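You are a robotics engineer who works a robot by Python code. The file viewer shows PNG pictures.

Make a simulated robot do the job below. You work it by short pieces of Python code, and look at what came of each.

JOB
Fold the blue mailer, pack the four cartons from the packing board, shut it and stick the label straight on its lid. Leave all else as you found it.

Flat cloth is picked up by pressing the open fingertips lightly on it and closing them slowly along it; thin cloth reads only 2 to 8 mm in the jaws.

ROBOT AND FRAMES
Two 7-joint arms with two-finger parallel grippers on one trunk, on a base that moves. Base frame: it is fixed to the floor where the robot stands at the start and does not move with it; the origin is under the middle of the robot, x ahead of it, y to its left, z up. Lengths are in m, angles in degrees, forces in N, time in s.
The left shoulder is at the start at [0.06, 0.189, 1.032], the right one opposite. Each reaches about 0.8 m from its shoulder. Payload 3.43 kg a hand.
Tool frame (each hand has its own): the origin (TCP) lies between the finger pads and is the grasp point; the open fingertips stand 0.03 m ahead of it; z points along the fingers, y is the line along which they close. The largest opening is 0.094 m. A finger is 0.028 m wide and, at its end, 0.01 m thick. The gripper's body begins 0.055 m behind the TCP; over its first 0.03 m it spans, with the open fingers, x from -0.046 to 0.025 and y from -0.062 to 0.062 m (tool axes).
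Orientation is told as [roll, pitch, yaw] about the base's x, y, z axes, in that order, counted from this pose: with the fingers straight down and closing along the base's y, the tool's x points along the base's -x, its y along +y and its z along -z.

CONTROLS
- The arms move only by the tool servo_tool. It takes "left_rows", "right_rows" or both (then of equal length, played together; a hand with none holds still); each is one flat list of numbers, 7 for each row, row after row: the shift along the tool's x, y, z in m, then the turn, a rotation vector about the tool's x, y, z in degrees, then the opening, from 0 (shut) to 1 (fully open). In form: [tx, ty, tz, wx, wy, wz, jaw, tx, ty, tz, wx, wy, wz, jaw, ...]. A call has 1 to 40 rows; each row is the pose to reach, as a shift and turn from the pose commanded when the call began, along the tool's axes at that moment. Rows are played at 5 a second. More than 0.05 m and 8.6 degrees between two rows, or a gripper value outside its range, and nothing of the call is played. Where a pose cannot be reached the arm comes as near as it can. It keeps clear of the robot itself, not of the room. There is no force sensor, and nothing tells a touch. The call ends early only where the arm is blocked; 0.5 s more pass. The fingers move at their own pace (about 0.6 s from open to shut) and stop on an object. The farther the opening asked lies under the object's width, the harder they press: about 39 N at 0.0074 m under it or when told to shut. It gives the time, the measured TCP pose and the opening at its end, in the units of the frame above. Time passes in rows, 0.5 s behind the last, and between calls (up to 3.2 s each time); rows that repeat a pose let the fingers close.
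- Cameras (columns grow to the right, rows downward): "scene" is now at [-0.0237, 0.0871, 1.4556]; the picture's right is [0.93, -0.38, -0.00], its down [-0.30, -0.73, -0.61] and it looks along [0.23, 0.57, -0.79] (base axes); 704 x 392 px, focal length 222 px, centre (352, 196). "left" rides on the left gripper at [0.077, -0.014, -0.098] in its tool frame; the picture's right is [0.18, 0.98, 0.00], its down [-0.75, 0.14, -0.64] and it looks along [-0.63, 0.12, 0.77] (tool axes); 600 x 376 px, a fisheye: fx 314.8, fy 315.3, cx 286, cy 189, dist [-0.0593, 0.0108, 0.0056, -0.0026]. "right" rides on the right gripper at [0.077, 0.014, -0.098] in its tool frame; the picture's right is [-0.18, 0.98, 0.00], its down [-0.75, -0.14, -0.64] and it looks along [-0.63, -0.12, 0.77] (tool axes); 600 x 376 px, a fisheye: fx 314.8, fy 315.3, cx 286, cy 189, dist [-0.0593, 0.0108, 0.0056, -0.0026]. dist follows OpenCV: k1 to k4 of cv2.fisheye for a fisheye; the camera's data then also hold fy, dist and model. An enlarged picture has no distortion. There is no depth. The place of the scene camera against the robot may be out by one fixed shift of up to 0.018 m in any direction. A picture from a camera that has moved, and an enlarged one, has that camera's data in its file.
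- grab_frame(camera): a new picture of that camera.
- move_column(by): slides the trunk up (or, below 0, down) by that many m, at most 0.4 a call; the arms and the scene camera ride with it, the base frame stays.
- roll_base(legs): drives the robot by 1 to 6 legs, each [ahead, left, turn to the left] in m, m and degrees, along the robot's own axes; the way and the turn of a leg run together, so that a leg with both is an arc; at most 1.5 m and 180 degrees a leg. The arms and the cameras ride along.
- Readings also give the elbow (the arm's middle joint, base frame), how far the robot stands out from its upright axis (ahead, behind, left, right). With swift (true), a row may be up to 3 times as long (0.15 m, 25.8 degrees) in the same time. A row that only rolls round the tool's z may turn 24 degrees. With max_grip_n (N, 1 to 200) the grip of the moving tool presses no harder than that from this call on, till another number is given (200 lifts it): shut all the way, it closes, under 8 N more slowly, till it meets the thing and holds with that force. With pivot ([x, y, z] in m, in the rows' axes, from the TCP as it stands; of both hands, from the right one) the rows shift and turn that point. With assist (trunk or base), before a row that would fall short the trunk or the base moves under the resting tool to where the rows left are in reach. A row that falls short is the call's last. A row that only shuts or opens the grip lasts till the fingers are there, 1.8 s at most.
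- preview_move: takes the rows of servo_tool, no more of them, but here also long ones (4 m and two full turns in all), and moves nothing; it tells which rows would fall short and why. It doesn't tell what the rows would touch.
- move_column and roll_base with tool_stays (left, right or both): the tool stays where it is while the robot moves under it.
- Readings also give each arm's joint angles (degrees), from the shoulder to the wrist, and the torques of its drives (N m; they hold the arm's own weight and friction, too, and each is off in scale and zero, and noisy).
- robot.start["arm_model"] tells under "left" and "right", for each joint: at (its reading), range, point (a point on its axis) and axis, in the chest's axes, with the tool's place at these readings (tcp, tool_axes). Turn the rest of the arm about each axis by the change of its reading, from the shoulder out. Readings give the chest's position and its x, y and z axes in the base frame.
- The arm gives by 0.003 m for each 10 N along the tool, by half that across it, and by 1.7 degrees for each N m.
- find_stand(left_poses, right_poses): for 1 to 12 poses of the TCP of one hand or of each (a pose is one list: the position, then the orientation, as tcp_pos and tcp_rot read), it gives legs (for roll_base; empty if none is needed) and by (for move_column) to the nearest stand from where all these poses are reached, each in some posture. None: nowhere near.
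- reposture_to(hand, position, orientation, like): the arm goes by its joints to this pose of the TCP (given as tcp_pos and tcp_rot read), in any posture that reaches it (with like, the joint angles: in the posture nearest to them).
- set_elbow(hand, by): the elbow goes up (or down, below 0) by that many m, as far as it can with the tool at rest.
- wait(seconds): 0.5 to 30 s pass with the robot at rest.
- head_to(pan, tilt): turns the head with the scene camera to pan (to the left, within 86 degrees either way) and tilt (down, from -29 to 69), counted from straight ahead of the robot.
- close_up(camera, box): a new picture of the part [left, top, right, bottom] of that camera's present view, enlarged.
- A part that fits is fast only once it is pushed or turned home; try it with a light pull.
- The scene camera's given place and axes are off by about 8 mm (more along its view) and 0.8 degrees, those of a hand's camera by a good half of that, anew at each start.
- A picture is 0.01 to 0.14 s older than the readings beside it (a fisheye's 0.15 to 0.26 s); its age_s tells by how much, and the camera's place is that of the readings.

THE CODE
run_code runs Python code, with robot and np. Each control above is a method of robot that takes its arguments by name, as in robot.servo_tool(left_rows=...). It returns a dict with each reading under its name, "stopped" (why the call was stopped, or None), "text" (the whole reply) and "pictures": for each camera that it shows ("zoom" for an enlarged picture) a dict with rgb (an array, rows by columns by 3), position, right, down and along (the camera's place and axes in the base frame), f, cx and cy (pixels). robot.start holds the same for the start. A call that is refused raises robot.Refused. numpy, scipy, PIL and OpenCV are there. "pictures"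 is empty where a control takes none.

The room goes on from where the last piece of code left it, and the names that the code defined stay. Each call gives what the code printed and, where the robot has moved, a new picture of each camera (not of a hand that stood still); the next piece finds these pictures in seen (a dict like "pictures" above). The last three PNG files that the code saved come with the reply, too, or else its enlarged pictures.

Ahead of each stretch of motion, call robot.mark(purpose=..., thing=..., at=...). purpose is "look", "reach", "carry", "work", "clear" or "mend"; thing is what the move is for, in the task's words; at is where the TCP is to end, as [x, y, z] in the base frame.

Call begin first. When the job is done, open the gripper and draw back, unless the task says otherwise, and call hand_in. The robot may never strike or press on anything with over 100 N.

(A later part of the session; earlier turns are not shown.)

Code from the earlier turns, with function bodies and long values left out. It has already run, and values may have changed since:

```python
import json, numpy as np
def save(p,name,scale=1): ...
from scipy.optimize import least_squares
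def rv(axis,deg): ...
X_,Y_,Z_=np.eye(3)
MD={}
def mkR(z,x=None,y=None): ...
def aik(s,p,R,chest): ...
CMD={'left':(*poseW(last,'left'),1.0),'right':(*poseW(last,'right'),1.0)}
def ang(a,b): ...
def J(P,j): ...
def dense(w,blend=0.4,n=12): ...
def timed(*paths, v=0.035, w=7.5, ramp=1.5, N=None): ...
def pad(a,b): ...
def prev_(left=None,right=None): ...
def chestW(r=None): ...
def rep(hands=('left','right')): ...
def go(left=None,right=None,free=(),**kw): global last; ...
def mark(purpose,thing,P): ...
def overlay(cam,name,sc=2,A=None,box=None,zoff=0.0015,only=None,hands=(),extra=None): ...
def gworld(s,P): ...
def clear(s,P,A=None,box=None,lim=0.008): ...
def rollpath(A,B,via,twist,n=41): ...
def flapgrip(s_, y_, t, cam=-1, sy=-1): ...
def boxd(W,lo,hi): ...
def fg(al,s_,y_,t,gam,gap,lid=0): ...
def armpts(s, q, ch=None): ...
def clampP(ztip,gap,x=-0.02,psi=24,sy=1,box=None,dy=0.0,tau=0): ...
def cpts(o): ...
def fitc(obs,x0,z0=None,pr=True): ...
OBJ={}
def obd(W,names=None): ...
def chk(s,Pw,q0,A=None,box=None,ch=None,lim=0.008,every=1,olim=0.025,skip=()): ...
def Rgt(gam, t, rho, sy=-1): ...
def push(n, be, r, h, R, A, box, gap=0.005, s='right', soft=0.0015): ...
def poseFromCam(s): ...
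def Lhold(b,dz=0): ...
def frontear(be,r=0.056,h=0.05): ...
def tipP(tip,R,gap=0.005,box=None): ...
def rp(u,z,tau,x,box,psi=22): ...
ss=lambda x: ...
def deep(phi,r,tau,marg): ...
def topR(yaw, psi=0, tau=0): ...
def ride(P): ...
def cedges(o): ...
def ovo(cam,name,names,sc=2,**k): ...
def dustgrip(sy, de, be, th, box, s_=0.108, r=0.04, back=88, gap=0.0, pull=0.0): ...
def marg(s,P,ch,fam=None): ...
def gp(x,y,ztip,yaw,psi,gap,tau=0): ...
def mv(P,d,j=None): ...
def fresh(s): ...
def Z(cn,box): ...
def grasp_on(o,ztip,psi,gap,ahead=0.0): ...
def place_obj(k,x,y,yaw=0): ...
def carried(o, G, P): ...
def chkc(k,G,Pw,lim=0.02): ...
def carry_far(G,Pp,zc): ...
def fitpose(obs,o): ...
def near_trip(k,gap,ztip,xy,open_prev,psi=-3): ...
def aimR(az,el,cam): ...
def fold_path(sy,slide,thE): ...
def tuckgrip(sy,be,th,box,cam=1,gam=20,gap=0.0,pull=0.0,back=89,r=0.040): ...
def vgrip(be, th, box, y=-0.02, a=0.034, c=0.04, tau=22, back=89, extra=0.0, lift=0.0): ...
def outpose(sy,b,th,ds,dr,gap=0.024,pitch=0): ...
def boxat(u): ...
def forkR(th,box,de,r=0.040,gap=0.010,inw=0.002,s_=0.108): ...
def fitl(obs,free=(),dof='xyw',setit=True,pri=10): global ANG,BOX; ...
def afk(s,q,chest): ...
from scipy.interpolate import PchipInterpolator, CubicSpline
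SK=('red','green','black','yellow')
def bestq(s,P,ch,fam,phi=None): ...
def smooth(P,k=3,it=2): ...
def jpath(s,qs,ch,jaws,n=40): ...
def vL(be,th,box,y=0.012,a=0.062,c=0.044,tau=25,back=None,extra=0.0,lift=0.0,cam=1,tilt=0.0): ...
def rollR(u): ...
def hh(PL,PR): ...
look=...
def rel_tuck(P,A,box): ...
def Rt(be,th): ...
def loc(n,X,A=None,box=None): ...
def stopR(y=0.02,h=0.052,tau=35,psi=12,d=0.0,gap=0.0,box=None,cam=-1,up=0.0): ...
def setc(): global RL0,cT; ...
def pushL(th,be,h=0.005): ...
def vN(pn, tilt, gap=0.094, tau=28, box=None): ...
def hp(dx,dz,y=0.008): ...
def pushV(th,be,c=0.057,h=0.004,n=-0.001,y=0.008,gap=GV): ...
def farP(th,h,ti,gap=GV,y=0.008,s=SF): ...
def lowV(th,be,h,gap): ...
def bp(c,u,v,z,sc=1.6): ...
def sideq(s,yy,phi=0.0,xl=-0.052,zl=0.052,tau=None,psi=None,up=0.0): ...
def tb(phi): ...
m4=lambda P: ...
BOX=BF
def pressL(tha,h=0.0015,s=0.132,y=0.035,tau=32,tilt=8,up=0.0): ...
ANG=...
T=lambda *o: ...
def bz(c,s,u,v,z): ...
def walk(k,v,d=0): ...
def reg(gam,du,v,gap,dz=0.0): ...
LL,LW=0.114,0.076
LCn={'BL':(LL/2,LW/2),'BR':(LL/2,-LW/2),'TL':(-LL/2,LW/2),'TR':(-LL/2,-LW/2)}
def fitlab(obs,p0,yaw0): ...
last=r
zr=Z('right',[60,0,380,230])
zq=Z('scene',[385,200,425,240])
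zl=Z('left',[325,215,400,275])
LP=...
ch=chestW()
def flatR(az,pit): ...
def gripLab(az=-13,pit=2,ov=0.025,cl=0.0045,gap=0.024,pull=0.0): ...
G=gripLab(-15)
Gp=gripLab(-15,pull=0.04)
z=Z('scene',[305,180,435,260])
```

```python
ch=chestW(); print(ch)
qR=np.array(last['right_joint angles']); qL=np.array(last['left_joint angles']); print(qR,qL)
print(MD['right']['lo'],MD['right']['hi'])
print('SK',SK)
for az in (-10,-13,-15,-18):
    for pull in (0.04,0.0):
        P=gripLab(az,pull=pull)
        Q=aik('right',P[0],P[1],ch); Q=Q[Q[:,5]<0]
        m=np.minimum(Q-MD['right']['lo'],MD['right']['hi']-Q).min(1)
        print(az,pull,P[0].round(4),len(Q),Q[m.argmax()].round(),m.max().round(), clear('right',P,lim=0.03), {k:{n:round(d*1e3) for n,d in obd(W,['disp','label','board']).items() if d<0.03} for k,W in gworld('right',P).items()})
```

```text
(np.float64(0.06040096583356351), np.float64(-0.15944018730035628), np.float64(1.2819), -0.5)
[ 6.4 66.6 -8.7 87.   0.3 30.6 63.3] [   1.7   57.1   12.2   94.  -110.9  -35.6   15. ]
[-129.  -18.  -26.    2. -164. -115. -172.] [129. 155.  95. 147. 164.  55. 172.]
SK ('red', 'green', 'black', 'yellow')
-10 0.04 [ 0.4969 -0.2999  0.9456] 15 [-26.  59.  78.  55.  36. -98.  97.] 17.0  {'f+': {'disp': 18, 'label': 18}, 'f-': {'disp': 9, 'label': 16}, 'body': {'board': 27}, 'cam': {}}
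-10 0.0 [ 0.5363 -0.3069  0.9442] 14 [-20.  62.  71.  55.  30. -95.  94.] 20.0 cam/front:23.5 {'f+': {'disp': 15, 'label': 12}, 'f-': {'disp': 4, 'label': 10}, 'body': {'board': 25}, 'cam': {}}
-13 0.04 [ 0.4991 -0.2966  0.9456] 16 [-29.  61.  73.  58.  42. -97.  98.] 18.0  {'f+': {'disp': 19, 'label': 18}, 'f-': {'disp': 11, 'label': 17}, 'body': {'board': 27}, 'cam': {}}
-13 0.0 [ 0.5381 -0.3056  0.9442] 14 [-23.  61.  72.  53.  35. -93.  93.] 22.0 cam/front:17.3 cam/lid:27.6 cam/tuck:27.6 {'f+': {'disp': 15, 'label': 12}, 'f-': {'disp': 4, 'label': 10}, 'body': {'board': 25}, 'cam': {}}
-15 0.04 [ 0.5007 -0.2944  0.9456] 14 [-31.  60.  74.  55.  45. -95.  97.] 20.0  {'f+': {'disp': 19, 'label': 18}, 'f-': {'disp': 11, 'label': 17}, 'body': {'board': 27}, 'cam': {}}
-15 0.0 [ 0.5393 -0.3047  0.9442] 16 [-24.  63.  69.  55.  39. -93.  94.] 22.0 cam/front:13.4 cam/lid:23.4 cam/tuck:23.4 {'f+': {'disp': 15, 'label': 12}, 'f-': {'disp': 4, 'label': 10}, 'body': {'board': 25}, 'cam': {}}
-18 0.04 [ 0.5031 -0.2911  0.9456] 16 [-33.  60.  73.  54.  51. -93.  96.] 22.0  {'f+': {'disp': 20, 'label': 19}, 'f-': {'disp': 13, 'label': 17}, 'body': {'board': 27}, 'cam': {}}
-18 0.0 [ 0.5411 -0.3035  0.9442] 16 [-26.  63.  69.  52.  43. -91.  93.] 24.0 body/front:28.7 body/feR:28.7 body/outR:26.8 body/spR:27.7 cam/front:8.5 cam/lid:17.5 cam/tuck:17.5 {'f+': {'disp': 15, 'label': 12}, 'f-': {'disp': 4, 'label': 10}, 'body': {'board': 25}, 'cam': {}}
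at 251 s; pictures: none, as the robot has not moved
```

```python
AZ=-13
Ppre=gripLab(AZ,pull=0.04); Pg=gripLab(AZ)
qf=bestq('right',Ppre,ch,-1); print(qf.round(1))
q0=qR.copy()
qs=[q0,[4,58,-2,91,0,12,70],[-2,48,22,92,3,-30,84],[-15,50,55,76,20,-75,95],qf]
PRj=jpath('right',qs,ch,[0.82,0.75,0.55,0.35,0.024/0.094],40)
print(CMD['right'][0],PRj[0][0],ang(CMD['right'],PRj[0]),PRj[-1][0],Ppre[0],ang(PRj[-1],Ppre))
for i,P in enumerate(PRj):
    if i%2==0 or i==39:
        tip=P[0]+0.03*P[1][:,2]
        print(i,P[0].round(3),tip.round(3),P[1][:,2].round(2),round(P[2],2),clear('right',P,lim=0.03), ' '.join('%s~%s:%.0f'%(k,n,d*1e3) for k,W in gworld('right',P).items() for n,d in obd(W,['disp','label','board']).items() if d<0.035))
```

```text
[-29.   60.7  73.3  58.   41.8 -97.   98. ]
[ 0.6157 -0.408   0.9933] [ 0.613  -0.4083  0.9949] 0.15569587578040986 [ 0.4991 -0.2966  0.9456] [ 0.4991 -0.2966  0.9456] 1.8798770363461298e-14
0 [ 0.613 -0.408  0.995] [ 0.615 -0.409  0.965] [ 0.08 -0.01 -1.  ] 0.82  f+~disp:30 f+~label:25 f-~disp:21 f-~label:18
2 [ 0.628 -0.403  1.008] [ 0.634 -0.404  0.979] [ 0.18 -0.02 -0.98] 0.8  f-~disp:29 f-~label:26
4 [ 0.641 -0.397  1.02 ] [ 0.649 -0.398  0.991] [ 0.28 -0.03 -0.96] 0.77  f-~label:34
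6 [ 0.654 -0.39   1.029] [ 0.665 -0.391  1.001] [ 0.37 -0.03 -0.93] 0.75  
8 [ 0.665 -0.383  1.036] [ 0.679 -0.383  1.009] [ 0.46 -0.03 -0.89] 0.71  
10 [ 0.673 -0.375  1.041] [ 0.689 -0.376  1.016] [ 0.53 -0.03 -0.85] 0.68  
12 [ 0.678 -0.367  1.045] [ 0.696 -0.368  1.021] [ 0.6  -0.02 -0.8 ] 0.65  
14 [ 0.679 -0.359  1.045] [ 0.699 -0.36   1.022] [ 0.66 -0.02 -0.76] 0.62  
16 [ 0.676 -0.351  1.04 ] [ 0.697 -0.352  1.019] [ 0.7  -0.01 -0.71] 0.59  
18 [ 0.668 -0.342  1.03 ] [ 0.691 -0.343  1.01 ] [ 0.74 -0.01 -0.68] 0.56  
20 [ 0.658 -0.333  1.017] [ 0.681 -0.334  0.998] [ 0.76 -0.   -0.64] 0.53  
22 [ 0.65  -0.325  1.007] [ 0.674 -0.325  0.989] [ 0.8  -0.01 -0.6 ] 0.5  f-~disp:27 f-~label:31
24 [ 0.643 -0.318  0.999] [ 0.668 -0.318  0.982] [ 0.83 -0.01 -0.55] 0.47  f-~disp:21 f-~label:26
26 [ 0.636 -0.311  0.993] [ 0.662 -0.312  0.978] [ 0.87 -0.03 -0.49] 0.44  f-~disp:19 f-~label:22 body~disp:34 body~label:31
28 [ 0.628 -0.305  0.988] [ 0.655 -0.306  0.976] [ 0.9  -0.05 -0.43] 0.41  f-~disp:22 f-~label:19 body~disp:24 body~label:20
30 [ 0.617 -0.299  0.985] [ 0.645 -0.301  0.974] [ 0.93 -0.07 -0.36] 0.38  f-~disp:25 f-~label:15 body~disp:18 body~label:11
32 [ 0.603 -0.295  0.983] [ 0.632 -0.297  0.974] [ 0.95 -0.09 -0.28] 0.35 body/feR:26.6 body/outR:22.8 body/spR:22.8 body/inR:28.5 f-~disp:29 f-~label:11 body~disp:18 body~label:12
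34 [ 0.583 -0.291  0.976] [ 0.612 -0.294  0.97 ] [ 0.97 -0.12 -0.22] 0.33 body/front:21.6 body/lid:27.7 body/feR:19.8 body/dustR:27.7 body/outR:16.7 body/spR:16.7 body/inR:23.1 f-~disp:29 f-~label:2 body~disp:25 body~label:26
36 [ 0.554 -0.29   0.963] [ 0.584 -0.295  0.958] [ 0.98 -0.16 -0.15] 0.3 body/front:20.4 body/lid:29.4 body/feR:20.4 body/dustR:29.6 body/outR:17.6 body/spR:18.7 body/inR:24.2 f+~label:28 f-~disp:24 f-~label:0
38 [ 0.519 -0.293  0.95 ] [ 0.548 -0.299  0.948] [ 0.98 -0.21 -0.08] 0.27  f+~disp:24 f+~label:16 f-~disp:15 f-~label:8 body~board:33
39 [ 0.499 -0.297  0.946] [ 0.528 -0.303  0.945] [ 0.97 -0.22 -0.03] 0.26  f+~disp:19 f+~label:18 f-~disp:11 f-~label:17 body~board:27
at 251 s; pictures: none, as the robot has not moved
```

```python
def qwp(s,p,pit,j5,j6,j7,qi):
    def res(x):
        q=[*x,j5,j6,j7]; P=afk(s,q,ch); return np.r_[(P[0]-p)*1e3,np.degrees(np.arcsin(-P[1][2,2]))-pit]
    r=least_squares(res,qi[:4]); return np.r_[r.x,j5,j6,j7]
w1=qwp('right',np.array([0.598,-0.388,1.016]),69,0,8,72,q0)
w2=qwp('right',np.array([0.556,-0.347,1.022]),45,4,-32,85,w1)
w3=qwp('right',np.array([0.508,-0.308,0.998]),22,22,-68,95,w2)
P4=gripLab(AZ,pit=6,pull=0.052); P4=(P4[0]+[0,0,0.008],P4[1],P4[2]); w4=bestq('right',P4,ch,-1,phi=qf[1:4].sum()-3)
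for w in (w1,w2,w3,w4,qf): print(np.round(w))
PRj=jpath('right',[q0,w1,w2,w3,w4,qf],ch,[0.82,0.72,0.5,0.32,0.024/0.094,0.024/0.094],60)
d0=CMD['right'][0]-PRj[0][0]
PRj=[(P[0]+d0*max(0,1-i/15),P[1],P[2]) for i,P in enumerate(PRj)]; PRj[-1]=Ppre
PRt=timed(PRj,v=0.03,w=6.5); print(len(PRt))
for i,P in enumerate(PRt):
    tip=P[0]+0.03*P[1][:,2]
    print(i,P[0].round(3),tip.round(3),P[1][:,2].round(2),round(P[2],2),clear('right',P,lim=0.03), ' '.join('%s~%s:%.0f'%(k,n,d*1e3) for k,W in gworld('right',P).items() for n,d in obd(W,['disp','label','board']).items() if d<0.035))
Lw=pressL(92,s=0.06,y=0.06,up=0.045)
print('Lw',Lw[0],marg('left',Lw,ch,-1))
PLd=dense([CMD['left'],pressL(92,up=0.035),Lw],0.4)
PLt=timed(PLd,v=0.016,w=5); print(len(PLt))
r=prev_(PLt,PRt)
print(min(hh(a,b) for a,b in zip(*pad(PLt,PRt))))
```

```text
[ 4. 32. 42. 77.  0.  8. 72.]
[ -2.  13.  69.  84.   4. -32.  85.]
[-17.  15.  97.  68.  22. -68.  95.]
[-31.  47.  89.  52.  43. -90.  95.]
[-29.  61.  73.  58.  42. -97.  98.]
18
0 [ 0.616 -0.408  1.002] [ 0.62  -0.408  0.973] [ 0.11 -0.01 -0.99] 0.8  f+~label:34 f-~disp:27 f-~label:24
1 [ 0.613 -0.401  1.014] [ 0.619 -0.402  0.985] [ 0.21 -0.02 -0.98] 0.76  f-~disp:34 f-~label:31
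2 [ 0.604 -0.392  1.017] [ 0.613 -0.393  0.988] [ 0.31 -0.03 -0.95] 0.73  f-~disp:33 f-~label:30
3 [ 0.593 -0.383  1.018] [ 0.606 -0.384  0.991] [ 0.41 -0.03 -0.91] 0.68  f-~disp:32 f-~label:29
4 [ 0.589 -0.374  1.026] [ 0.604 -0.375  1.   ] [ 0.5  -0.03 -0.86] 0.63  
5 [ 0.584 -0.366  1.034] [ 0.601 -0.367  1.009] [ 0.59 -0.03 -0.81] 0.59  
6 [ 0.573 -0.356  1.034] [ 0.593 -0.356  1.012] [ 0.67 -0.02 -0.75] 0.54  
7 [ 0.552 -0.345  1.018] [ 0.573 -0.346  0.997] [ 0.71 -0.02 -0.7 ] 0.49  f-~disp:33 f-~label:30
8 [ 0.531 -0.336  0.999] [ 0.553 -0.337  0.979] [ 0.74 -0.03 -0.67] 0.46  f-~disp:15 f-~label:12
9 [ 0.509 -0.327  0.981] [ 0.533 -0.328  0.963] [ 0.78 -0.04 -0.62] 0.42  f+~label:34 f-~disp:10 f-~label:3
10 [ 0.497 -0.32   0.976] [ 0.522 -0.322  0.96 ] [ 0.84 -0.06 -0.54] 0.37  f+~disp:33 f+~label:30 f-~disp:18 f-~label:13
11 [ 0.499 -0.314  0.985] [ 0.526 -0.316  0.972] [ 0.89 -0.08 -0.45] 0.34  f-~disp:18 f-~label:16
12 [ 0.512 -0.305  1.003] [ 0.54  -0.308  0.993] [ 0.93 -0.09 -0.34] 0.32  f-~disp:29 f-~label:26
13 [ 0.522 -0.295  1.013] [ 0.55  -0.299  1.006] [ 0.96 -0.12 -0.24] 0.3  
14 [ 0.513 -0.288  0.996] [ 0.542 -0.293  0.991] [ 0.97 -0.18 -0.16] 0.28  f-~disp:35 f-~label:27
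15 [ 0.496 -0.29   0.971] [ 0.526 -0.297  0.968] [ 0.97 -0.22 -0.12] 0.26  f-~disp:20 f-~label:22
16 [ 0.49  -0.296  0.95 ] [ 0.519 -0.302  0.948] [ 0.97 -0.22 -0.06] 0.26  f+~disp:25 f+~label:26 f-~disp:17 f-~label:22 body~board:32
17 [ 0.499 -0.297  0.946] [ 0.528 -0.303  0.945] [ 0.97 -0.22 -0.03] 0.26  f+~disp:19 f+~label:18 f-~disp:11 f-~label:17 body~board:27
Lw [ 0.6091 -0.0557  1.0173] (32, [-131, -46, 40])
9
preview: every row is in reach
0.1747880343369632
at 251 s; pictures: scene
```

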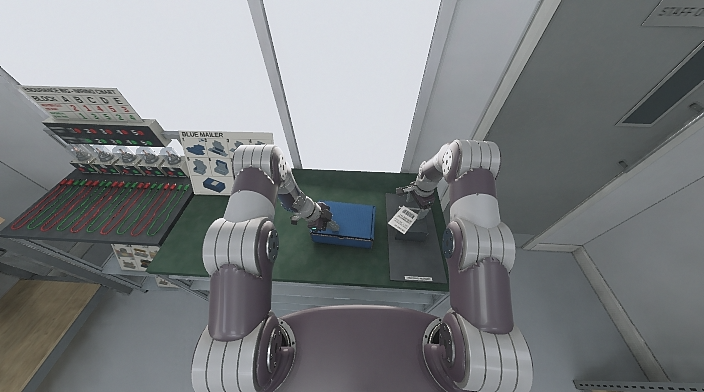

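```python
from scipy.interpolate import CubicSpline
def pit_(P): return np.degrees(np.arcsin(-P[1][2,2]))
Wq=[q0,w1,w2,w3,w4,qf]; WP=[afk('right',w,ch) for w in Wq]
pos=np.array([CMD['right'][0],[0.602,-0.39,1.018],[0.562,-0.35,1.026],[0.512,-0.309,1.0],WP[4][0],Ppre[0]])
pits=np.array([pit_(P) for P in WP]); print(pits)
tt=np.array([0,1.0,2.3,3.6,4.7,5.2])
fp=CubicSpline(tt,pos,bc_type='natural'); fo=PchipInterpolator(tt,np.c_[pits,np.array(Wq)[:,4:]]); fj=PchipInterpolator(tt,[0.82,0.72,0.5,0.32,0.024/0.094,0.024/0.094])
PRj=[]; q=q0.copy(); QQ=[]
for t in np.linspace(0,tt[-1],80):
    o=fo(t); q=qwp('right',fp(t),o[0],o[1],o[2],o[3],q); QQ.append(q); PRj.append(J(afk('right',q,ch),float(fj(t))))
PRj[0]=CMD['right']; PRj[-1]=Ppre
PRj=smooth(PRj,3,2)
PRt=timed(PRj,v=0.03,w=6.5); print(len(PRt))
for i,P in enumerate(PRt):
    tip=P[0]+0.03*P[1][:,2]
    print(i,P[0].round(3),tip.round(3),P[1][:,2].round(2),round(P[2],2),clear('right',P,lim=0.03), ' '.join('%s~%s:%.0f'%(k,n,d*1e3) for k,W in gworld('right',P).items() for n,d in obd(W,['disp','label','board']).items() if d<0.035))
print(np.array(QQ)[::8].round())
r=prev_(PLt,PRt)
```

```text
[85.4971 69.     45.     22.      6.      2.    ]
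16
0 [ 0.614 -0.406  0.997] [ 0.618 -0.406  0.967] [ 0.11 -0.01 -0.99] 0.81  f+~disp:34 f+~label:28 f-~disp:21 f-~label:19
1 [ 0.61  -0.4    1.006] [ 0.617 -0.401  0.977] [ 0.21 -0.02 -0.98] 0.78  f-~disp:26 f-~label:23
2 [ 0.605 -0.393  1.014] [ 0.614 -0.394  0.986] [ 0.31 -0.03 -0.95] 0.74  f-~disp:31 f-~label:28
3 [ 0.598 -0.386  1.02 ] [ 0.61  -0.387  0.993] [ 0.4  -0.03 -0.91] 0.7  f-~disp:34 f-~label:31
4 [ 0.59  -0.377  1.024] [ 0.605 -0.378  0.998] [ 0.49 -0.03 -0.87] 0.65  f-~label:34
5 [ 0.581 -0.368  1.026] [ 0.598 -0.369  1.002] [ 0.58 -0.03 -0.82] 0.59  
6 [ 0.57  -0.358  1.027] [ 0.59  -0.359  1.004] [ 0.65 -0.03 -0.76] 0.54  
7 [ 0.559 -0.347  1.025] [ 0.581 -0.348  1.004] [ 0.72 -0.03 -0.69] 0.49  
8 [ 0.548 -0.337  1.022] [ 0.571 -0.338  1.003] [ 0.79 -0.03 -0.62] 0.44  
9 [ 0.536 -0.327  1.017] [ 0.561 -0.329  1.   ] [ 0.84 -0.05 -0.54] 0.4  f-~label:32
10 [ 0.524 -0.317  1.009] [ 0.55  -0.32   0.995] [ 0.89 -0.07 -0.46] 0.35  f-~disp:30 f-~label:27
11 [ 0.51  -0.308  0.998] [ 0.538 -0.311  0.987] [ 0.93 -0.1  -0.36] 0.32  f-~disp:23 f-~label:21
12 [ 0.498 -0.3    0.985] [ 0.526 -0.305  0.977] [ 0.95 -0.15 -0.26] 0.29  f-~disp:20 f-~label:21
13 [ 0.49  -0.296  0.97 ] [ 0.519 -0.302  0.965] [ 0.97 -0.2  -0.17] 0.26  f-~disp:21 f-~label:25
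14 [ 0.493 -0.295  0.953] [ 0.522 -0.302  0.951] [ 0.97 -0.23 -0.07] 0.26  f+~disp:27 f+~label:27 f-~disp:16 f-~label:20
15 [ 0.499 -0.297  0.946] [ 0.528 -0.303  0.945] [ 0.97 -0.22 -0.03] 0.26  f+~disp:19 f+~label:18 f-~disp:11 f-~label:17 body~board:27
[[  6.  69. -12.  88.   0.  31.  63.]
 [  5.  45.  24.  78.   0.  20.  68.]
 [  4.  33.  39.  79.   0.   7.  72.]
 [  2.  24.  50.  83.   1.  -9.  78.]
 [ -0.  18.  60.  87.   3. -26.  83.]
 [ -4.  12.  74.  84.   7. -42.  88.]
 [-10.  11.  87.  78.  15. -57.  93.]
 [-18.  17.  96.  68.  24. -70.  95.]
 [-27.  30.  98.  55.  36. -81.  95.]
 [-31.  48.  88.  53.  43. -90.  96.]]
preview: every row is in reach
at 251 s; pictures: scene
```

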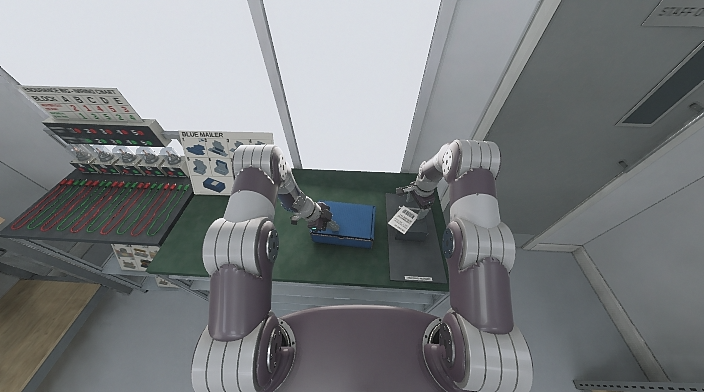

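```python
mark('reach','label',Ppre)
go(PLt,PRt)
z=Z('scene',[305,180,435,260]); save(z,'a.png',1)
cR=look('right','b.png',only=(),sc=2,hands=[(fresh('right'),0.024)])
cL=look('left','c.png',only=('lid',),sc=2)
```

```text
t 255.2 rows 16 chest [ 0.06   -0.1577  1.2809 -0.5   ]
left at [ 0.6104 -0.0563  1.0162] err mm [ 1.4 -0.6 -1.1] deg [-0.1  0.2  0. ] gap 0.0 q [3.2, 62.2, 2.0, 81.5, -130.0, -45.1, 37.8] tq [-0.06, -15.97, -8.91, -3.62, 0.36, -0.43, -0.07]
right at [ 0.4979 -0.2941  0.9465] err mm [-1.3  2.5  0.9] deg [ 0.2 -0.   0. ] gap 0.0237 q [-29.4, 83.9, 26.1, 96.3, 44.8, -107.3, 108.3] tq [0.21, -11.8, -2.81, 0.68, 0.17, -1.23, -0.03]
at 255 s; pictures: scene, right, left, a.png, b.png, c.png
```

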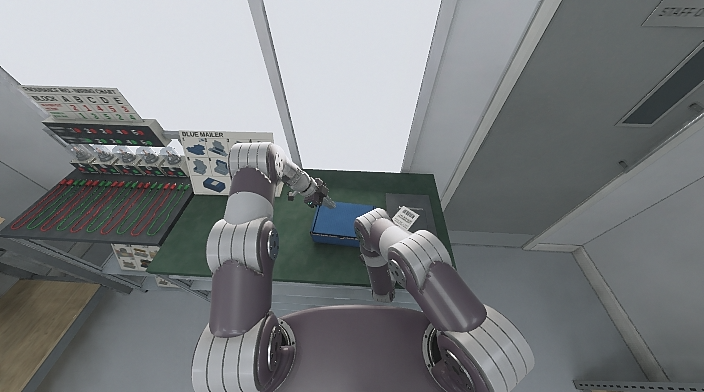

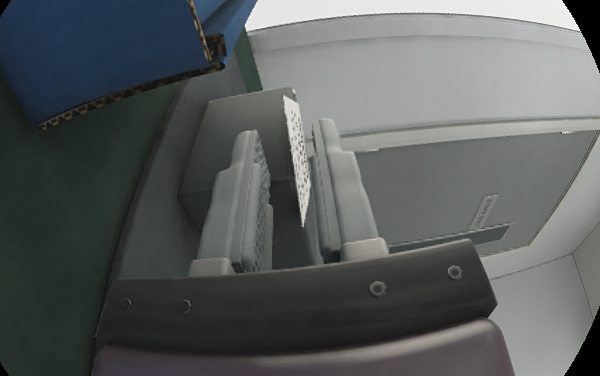

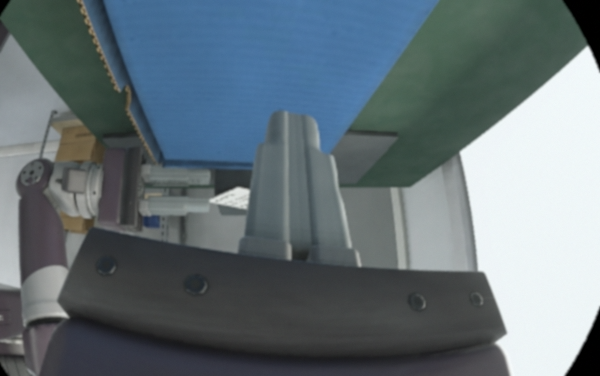

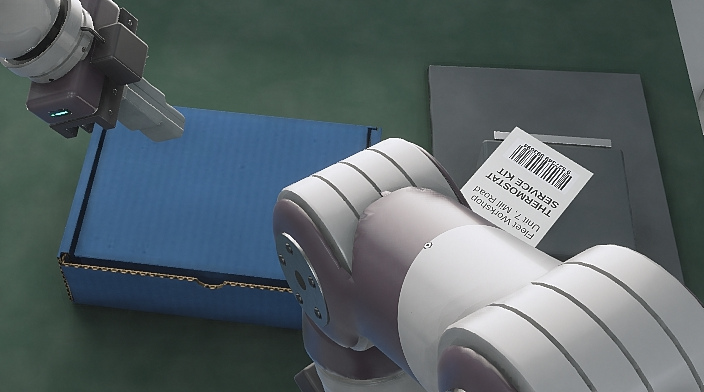

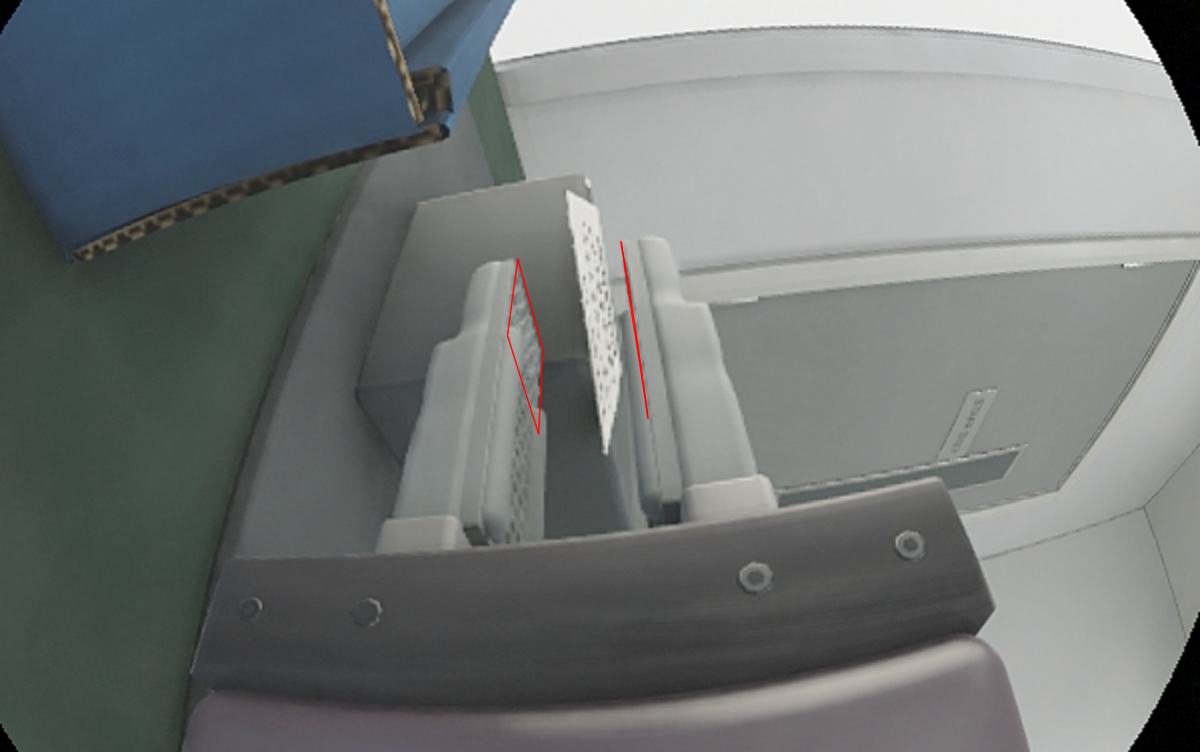

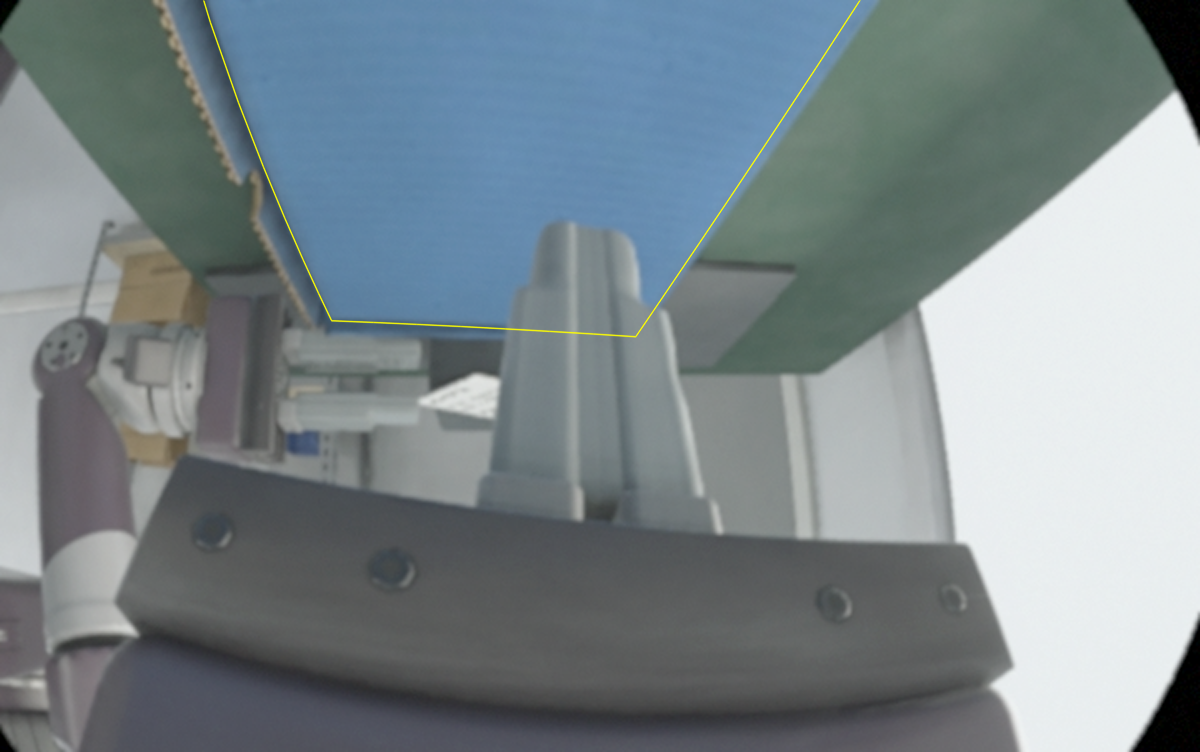

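```python
zR=Z('right',[225,80,365,240]); 
lab=[LP[0]+LP[1]@[*LCn[k],0] for k in ('TL','BL','BR','TR')]
overlay(zR,'b.png',2,only=(),hands=[(fresh('right'),0.024)],extra=[lab]); print(zR['rgb'].shape)
zL=Z('left',[130,150,270,240]); overlay(zL,'c.png',2,only=(),hands=[(fresh('right'),0.024)],extra=[lab]); print(zL['rgb'].shape)
print(fresh('right')[0],CMD['right'][0])
```

```text
(600, 600, 3)
(600, 600, 3)
[ 0.4985 -0.2943  0.9473] [ 0.4991 -0.2966  0.9456]
at 255 s; pictures: b.png, c.png
```

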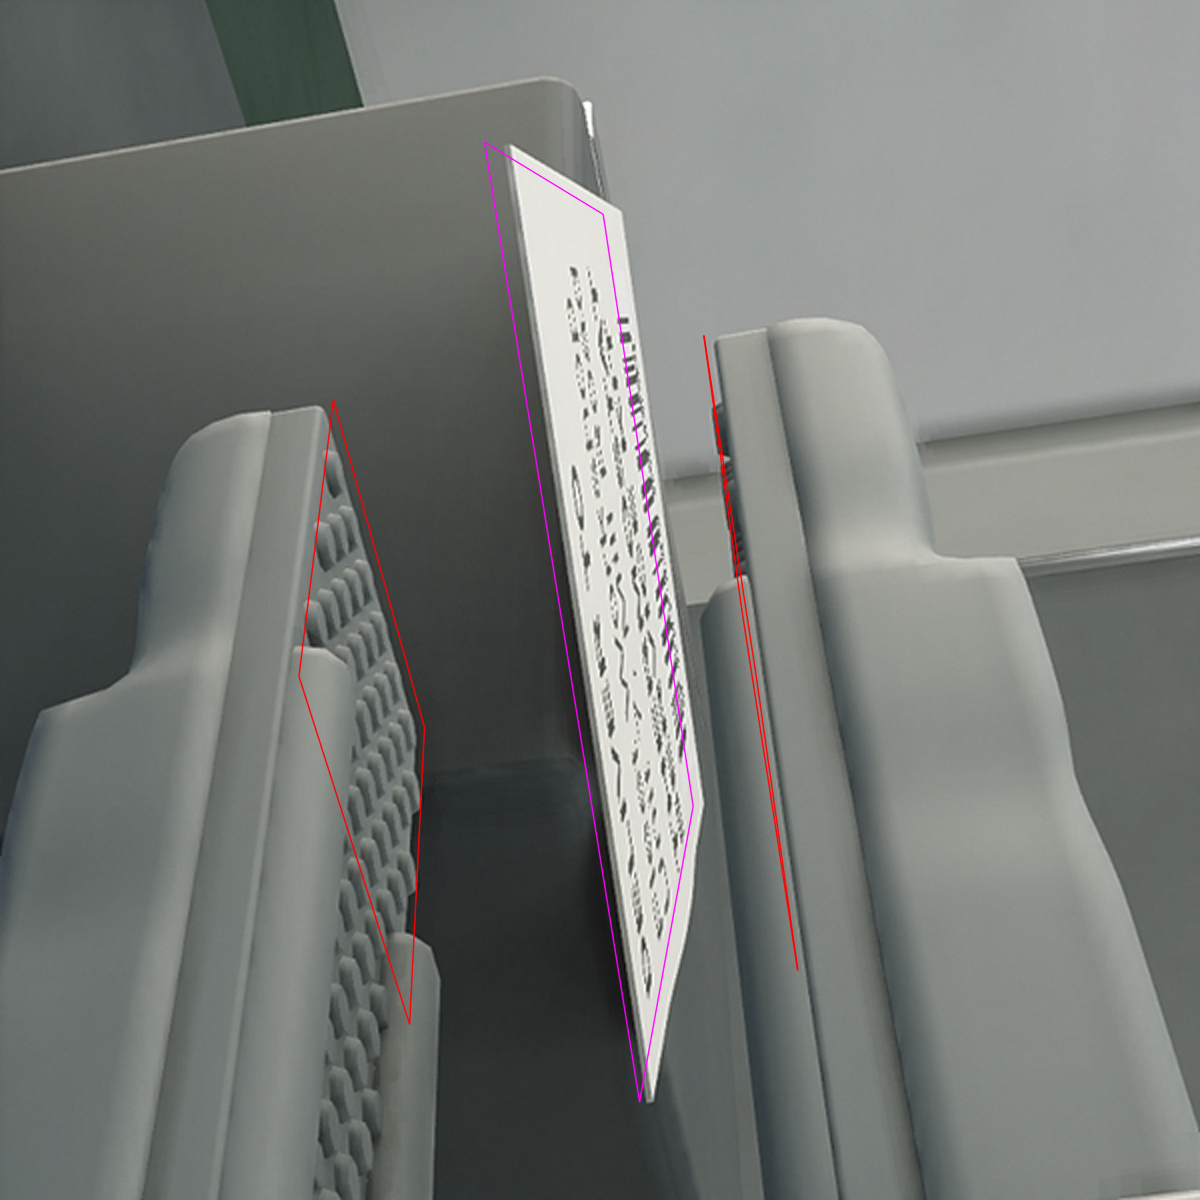

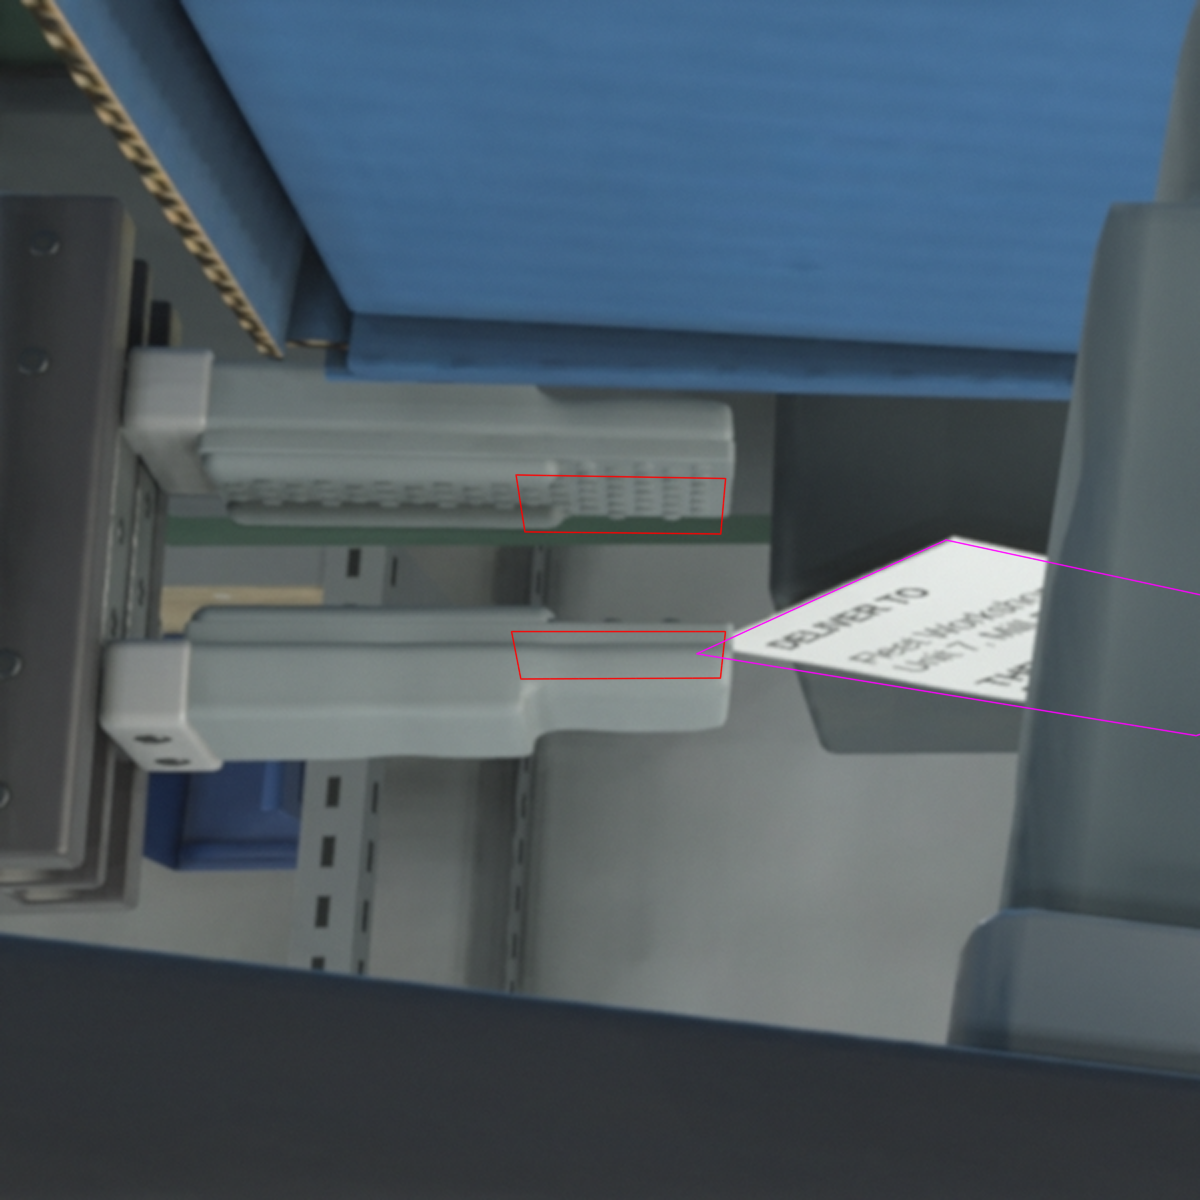

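```python
Pg=gripLab(AZ); Pg=(Pg[0]+[0,-0.0005,0.0],Pg[1],Pg[2])
path=timed(dense([CMD['right'],Pg]),v=0.014,w=5)
path+= [(Pg[0],Pg[1],0.012/0.094),(Pg[0],Pg[1],0.0)]
mark('reach','label',Pg)
go(None,path)
print(fresh('right')[0])
zR=Z('right',[200,40,400,260]); overlay(zR,'b.png',2,only=(),hands=[(fresh('right'),0.0)],extra=[lab])
zL=Z('left',[150,140,290,250]); overlay(zL,'c.png',2,only=(),hands=[(fresh('right'),0.0)],extra=[lab])
z=Z('scene',[375,195,430,245]); overlay(z,'a.png',1,only=(),extra=[lab])
```

```text
t 257.1 rows 7 chest [ 0.0596 -0.158   1.2811 -0.5   ]
right at [ 0.5373 -0.3046  0.9452] err mm [-0.8  1.4  1. ] deg [ 0.  -0.3 -0.2] gap 0.0005 q [-22.7, 84.2, 23.4, 92.8, 37.0, -104.9, 102.2] tq [-0.49, -10.35, -2.77, 0.5, -0.13, -0.32, -0.07]
[ 0.5367 -0.3049  0.9459]
at 257 s; pictures: scene, right, b.png, c.png, a.png
```

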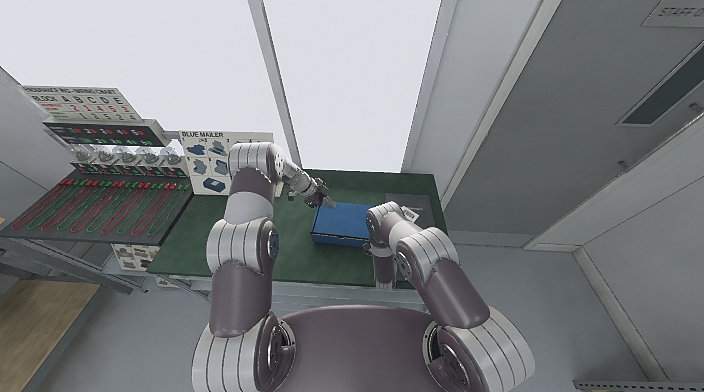

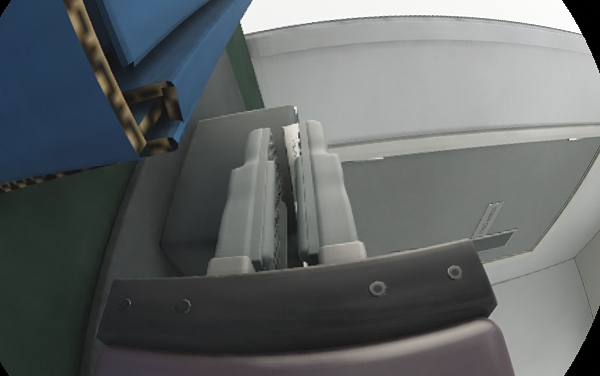

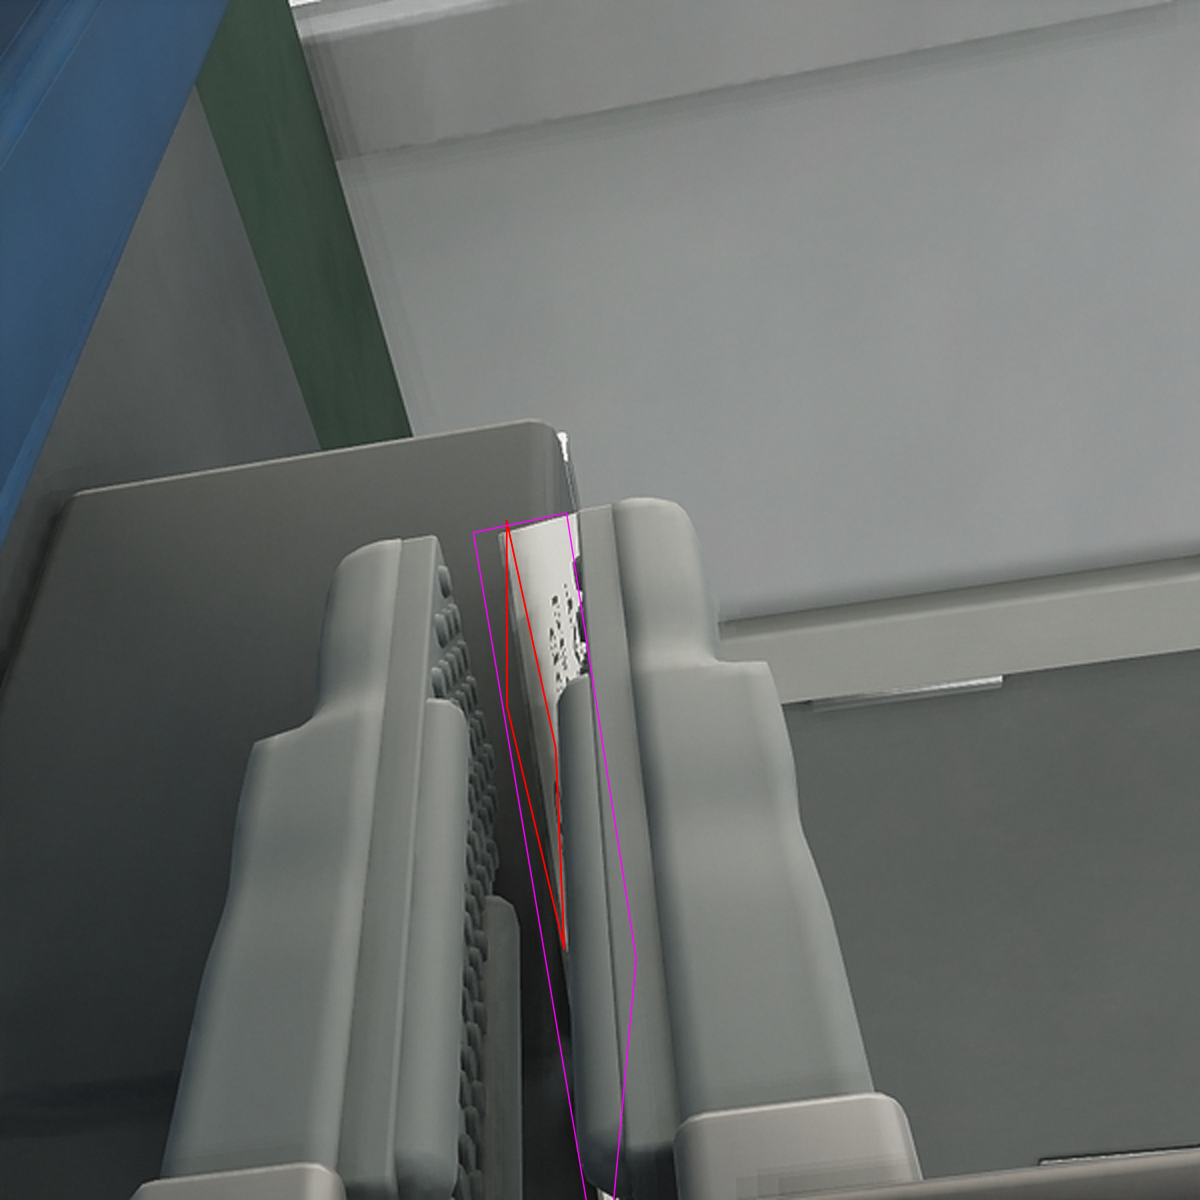

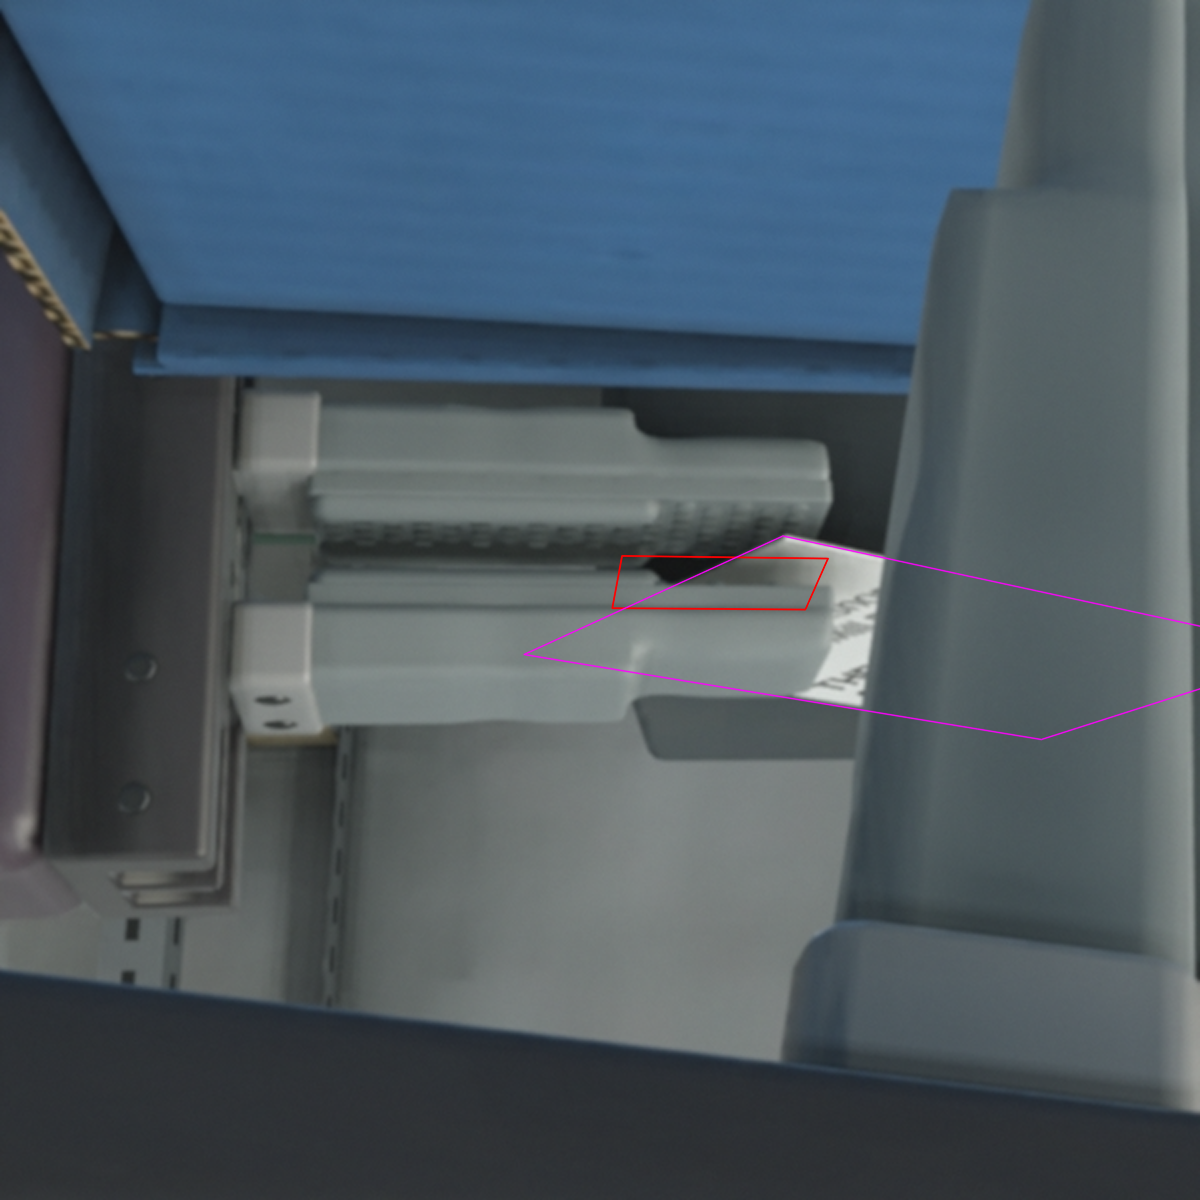

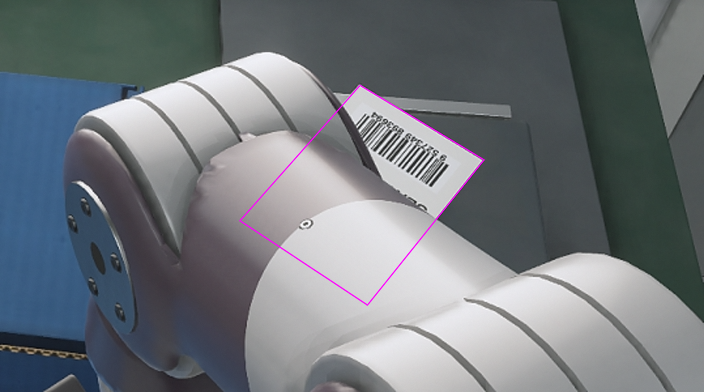

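```python
zR=Z('right',[220,70,380,240]); overlay(zR,'b.png',1.5,only=(),hands=[(fresh('right'),0.0)],extra=[lab])
zL=Z('left',[150,140,290,250]); overlay(zL,'c.png',1.5,only=(),hands=[(fresh('right'),0.0)],extra=[lab])
z=Z('scene',[375,195,430,245]); overlay(z,'a.png',1,only=(),extra=[lab])
```

```text
at 257 s; pictures: b.png, c.png, a.png
```

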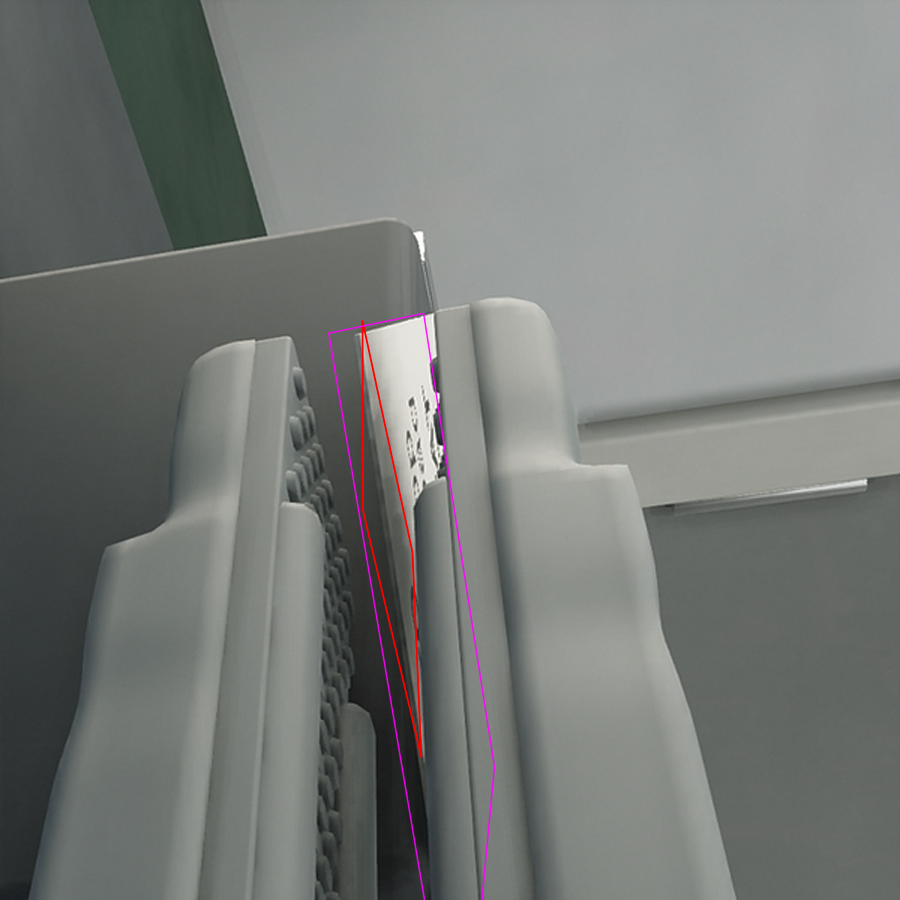

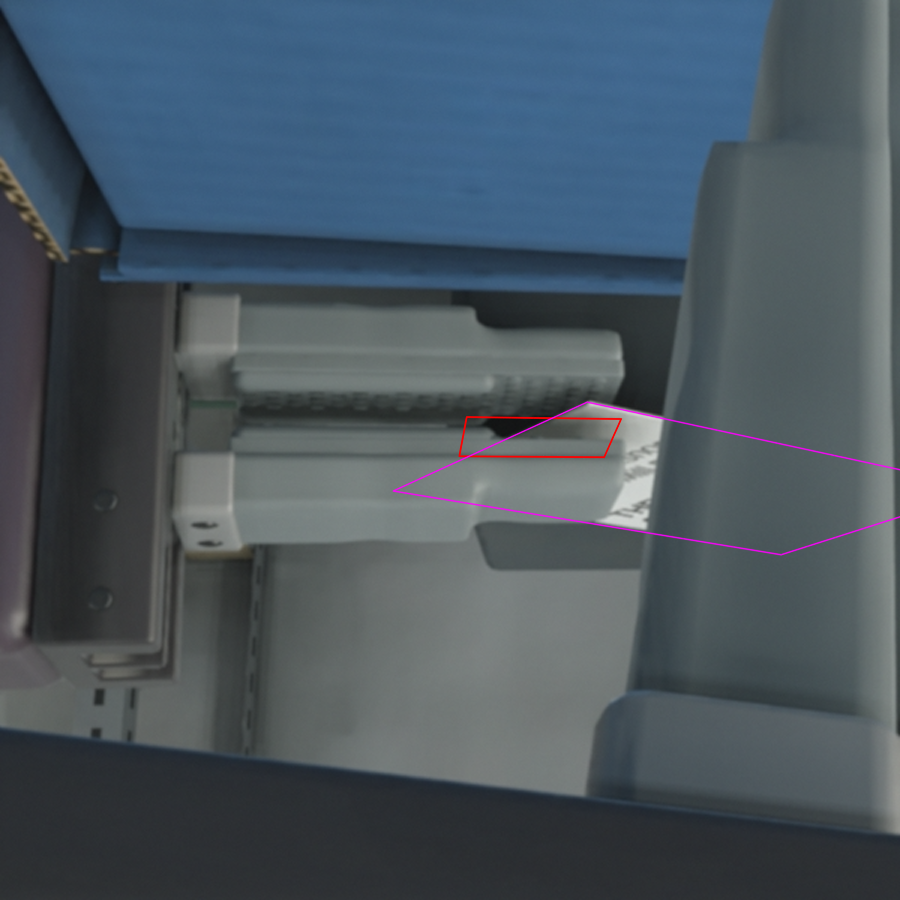

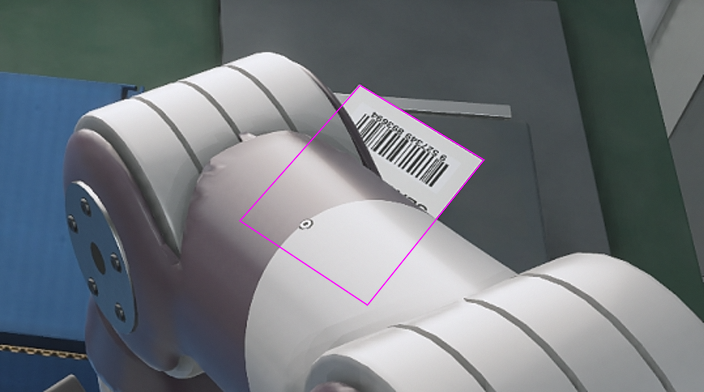

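```python
last=robot.wait(seconds=0.5); rep(['right'])
zR=Z('right',[220,70,380,240]); overlay(zR,'b.png',1.5,only=(),hands=[(fresh('right'),0.0)],extra=[lab])
zL=Z('left',[150,140,290,250]); overlay(zL,'c.png',1.5,only=(),hands=[(fresh('right'),0.0)],extra=[lab])
z=Z('scene',[375,195,430,245]); overlay(z,'a.png',1,only=(),extra=[lab])
Rg=fresh('right')
```

```text
right at [ 0.5373 -0.3046  0.9451] err mm [-0.8  1.4  0.9] deg [-0.1 -0.4 -0.2] gap 0.0004 q [-22.7, 84.3, 23.4, 92.7, 37.0, -105.1, 102.2] tq [-0.56, -10.44, -2.78, 0.53, -0.29, -0.07, -0.04]
at 258 s; pictures: scene, b.png, c.png, a.png
```

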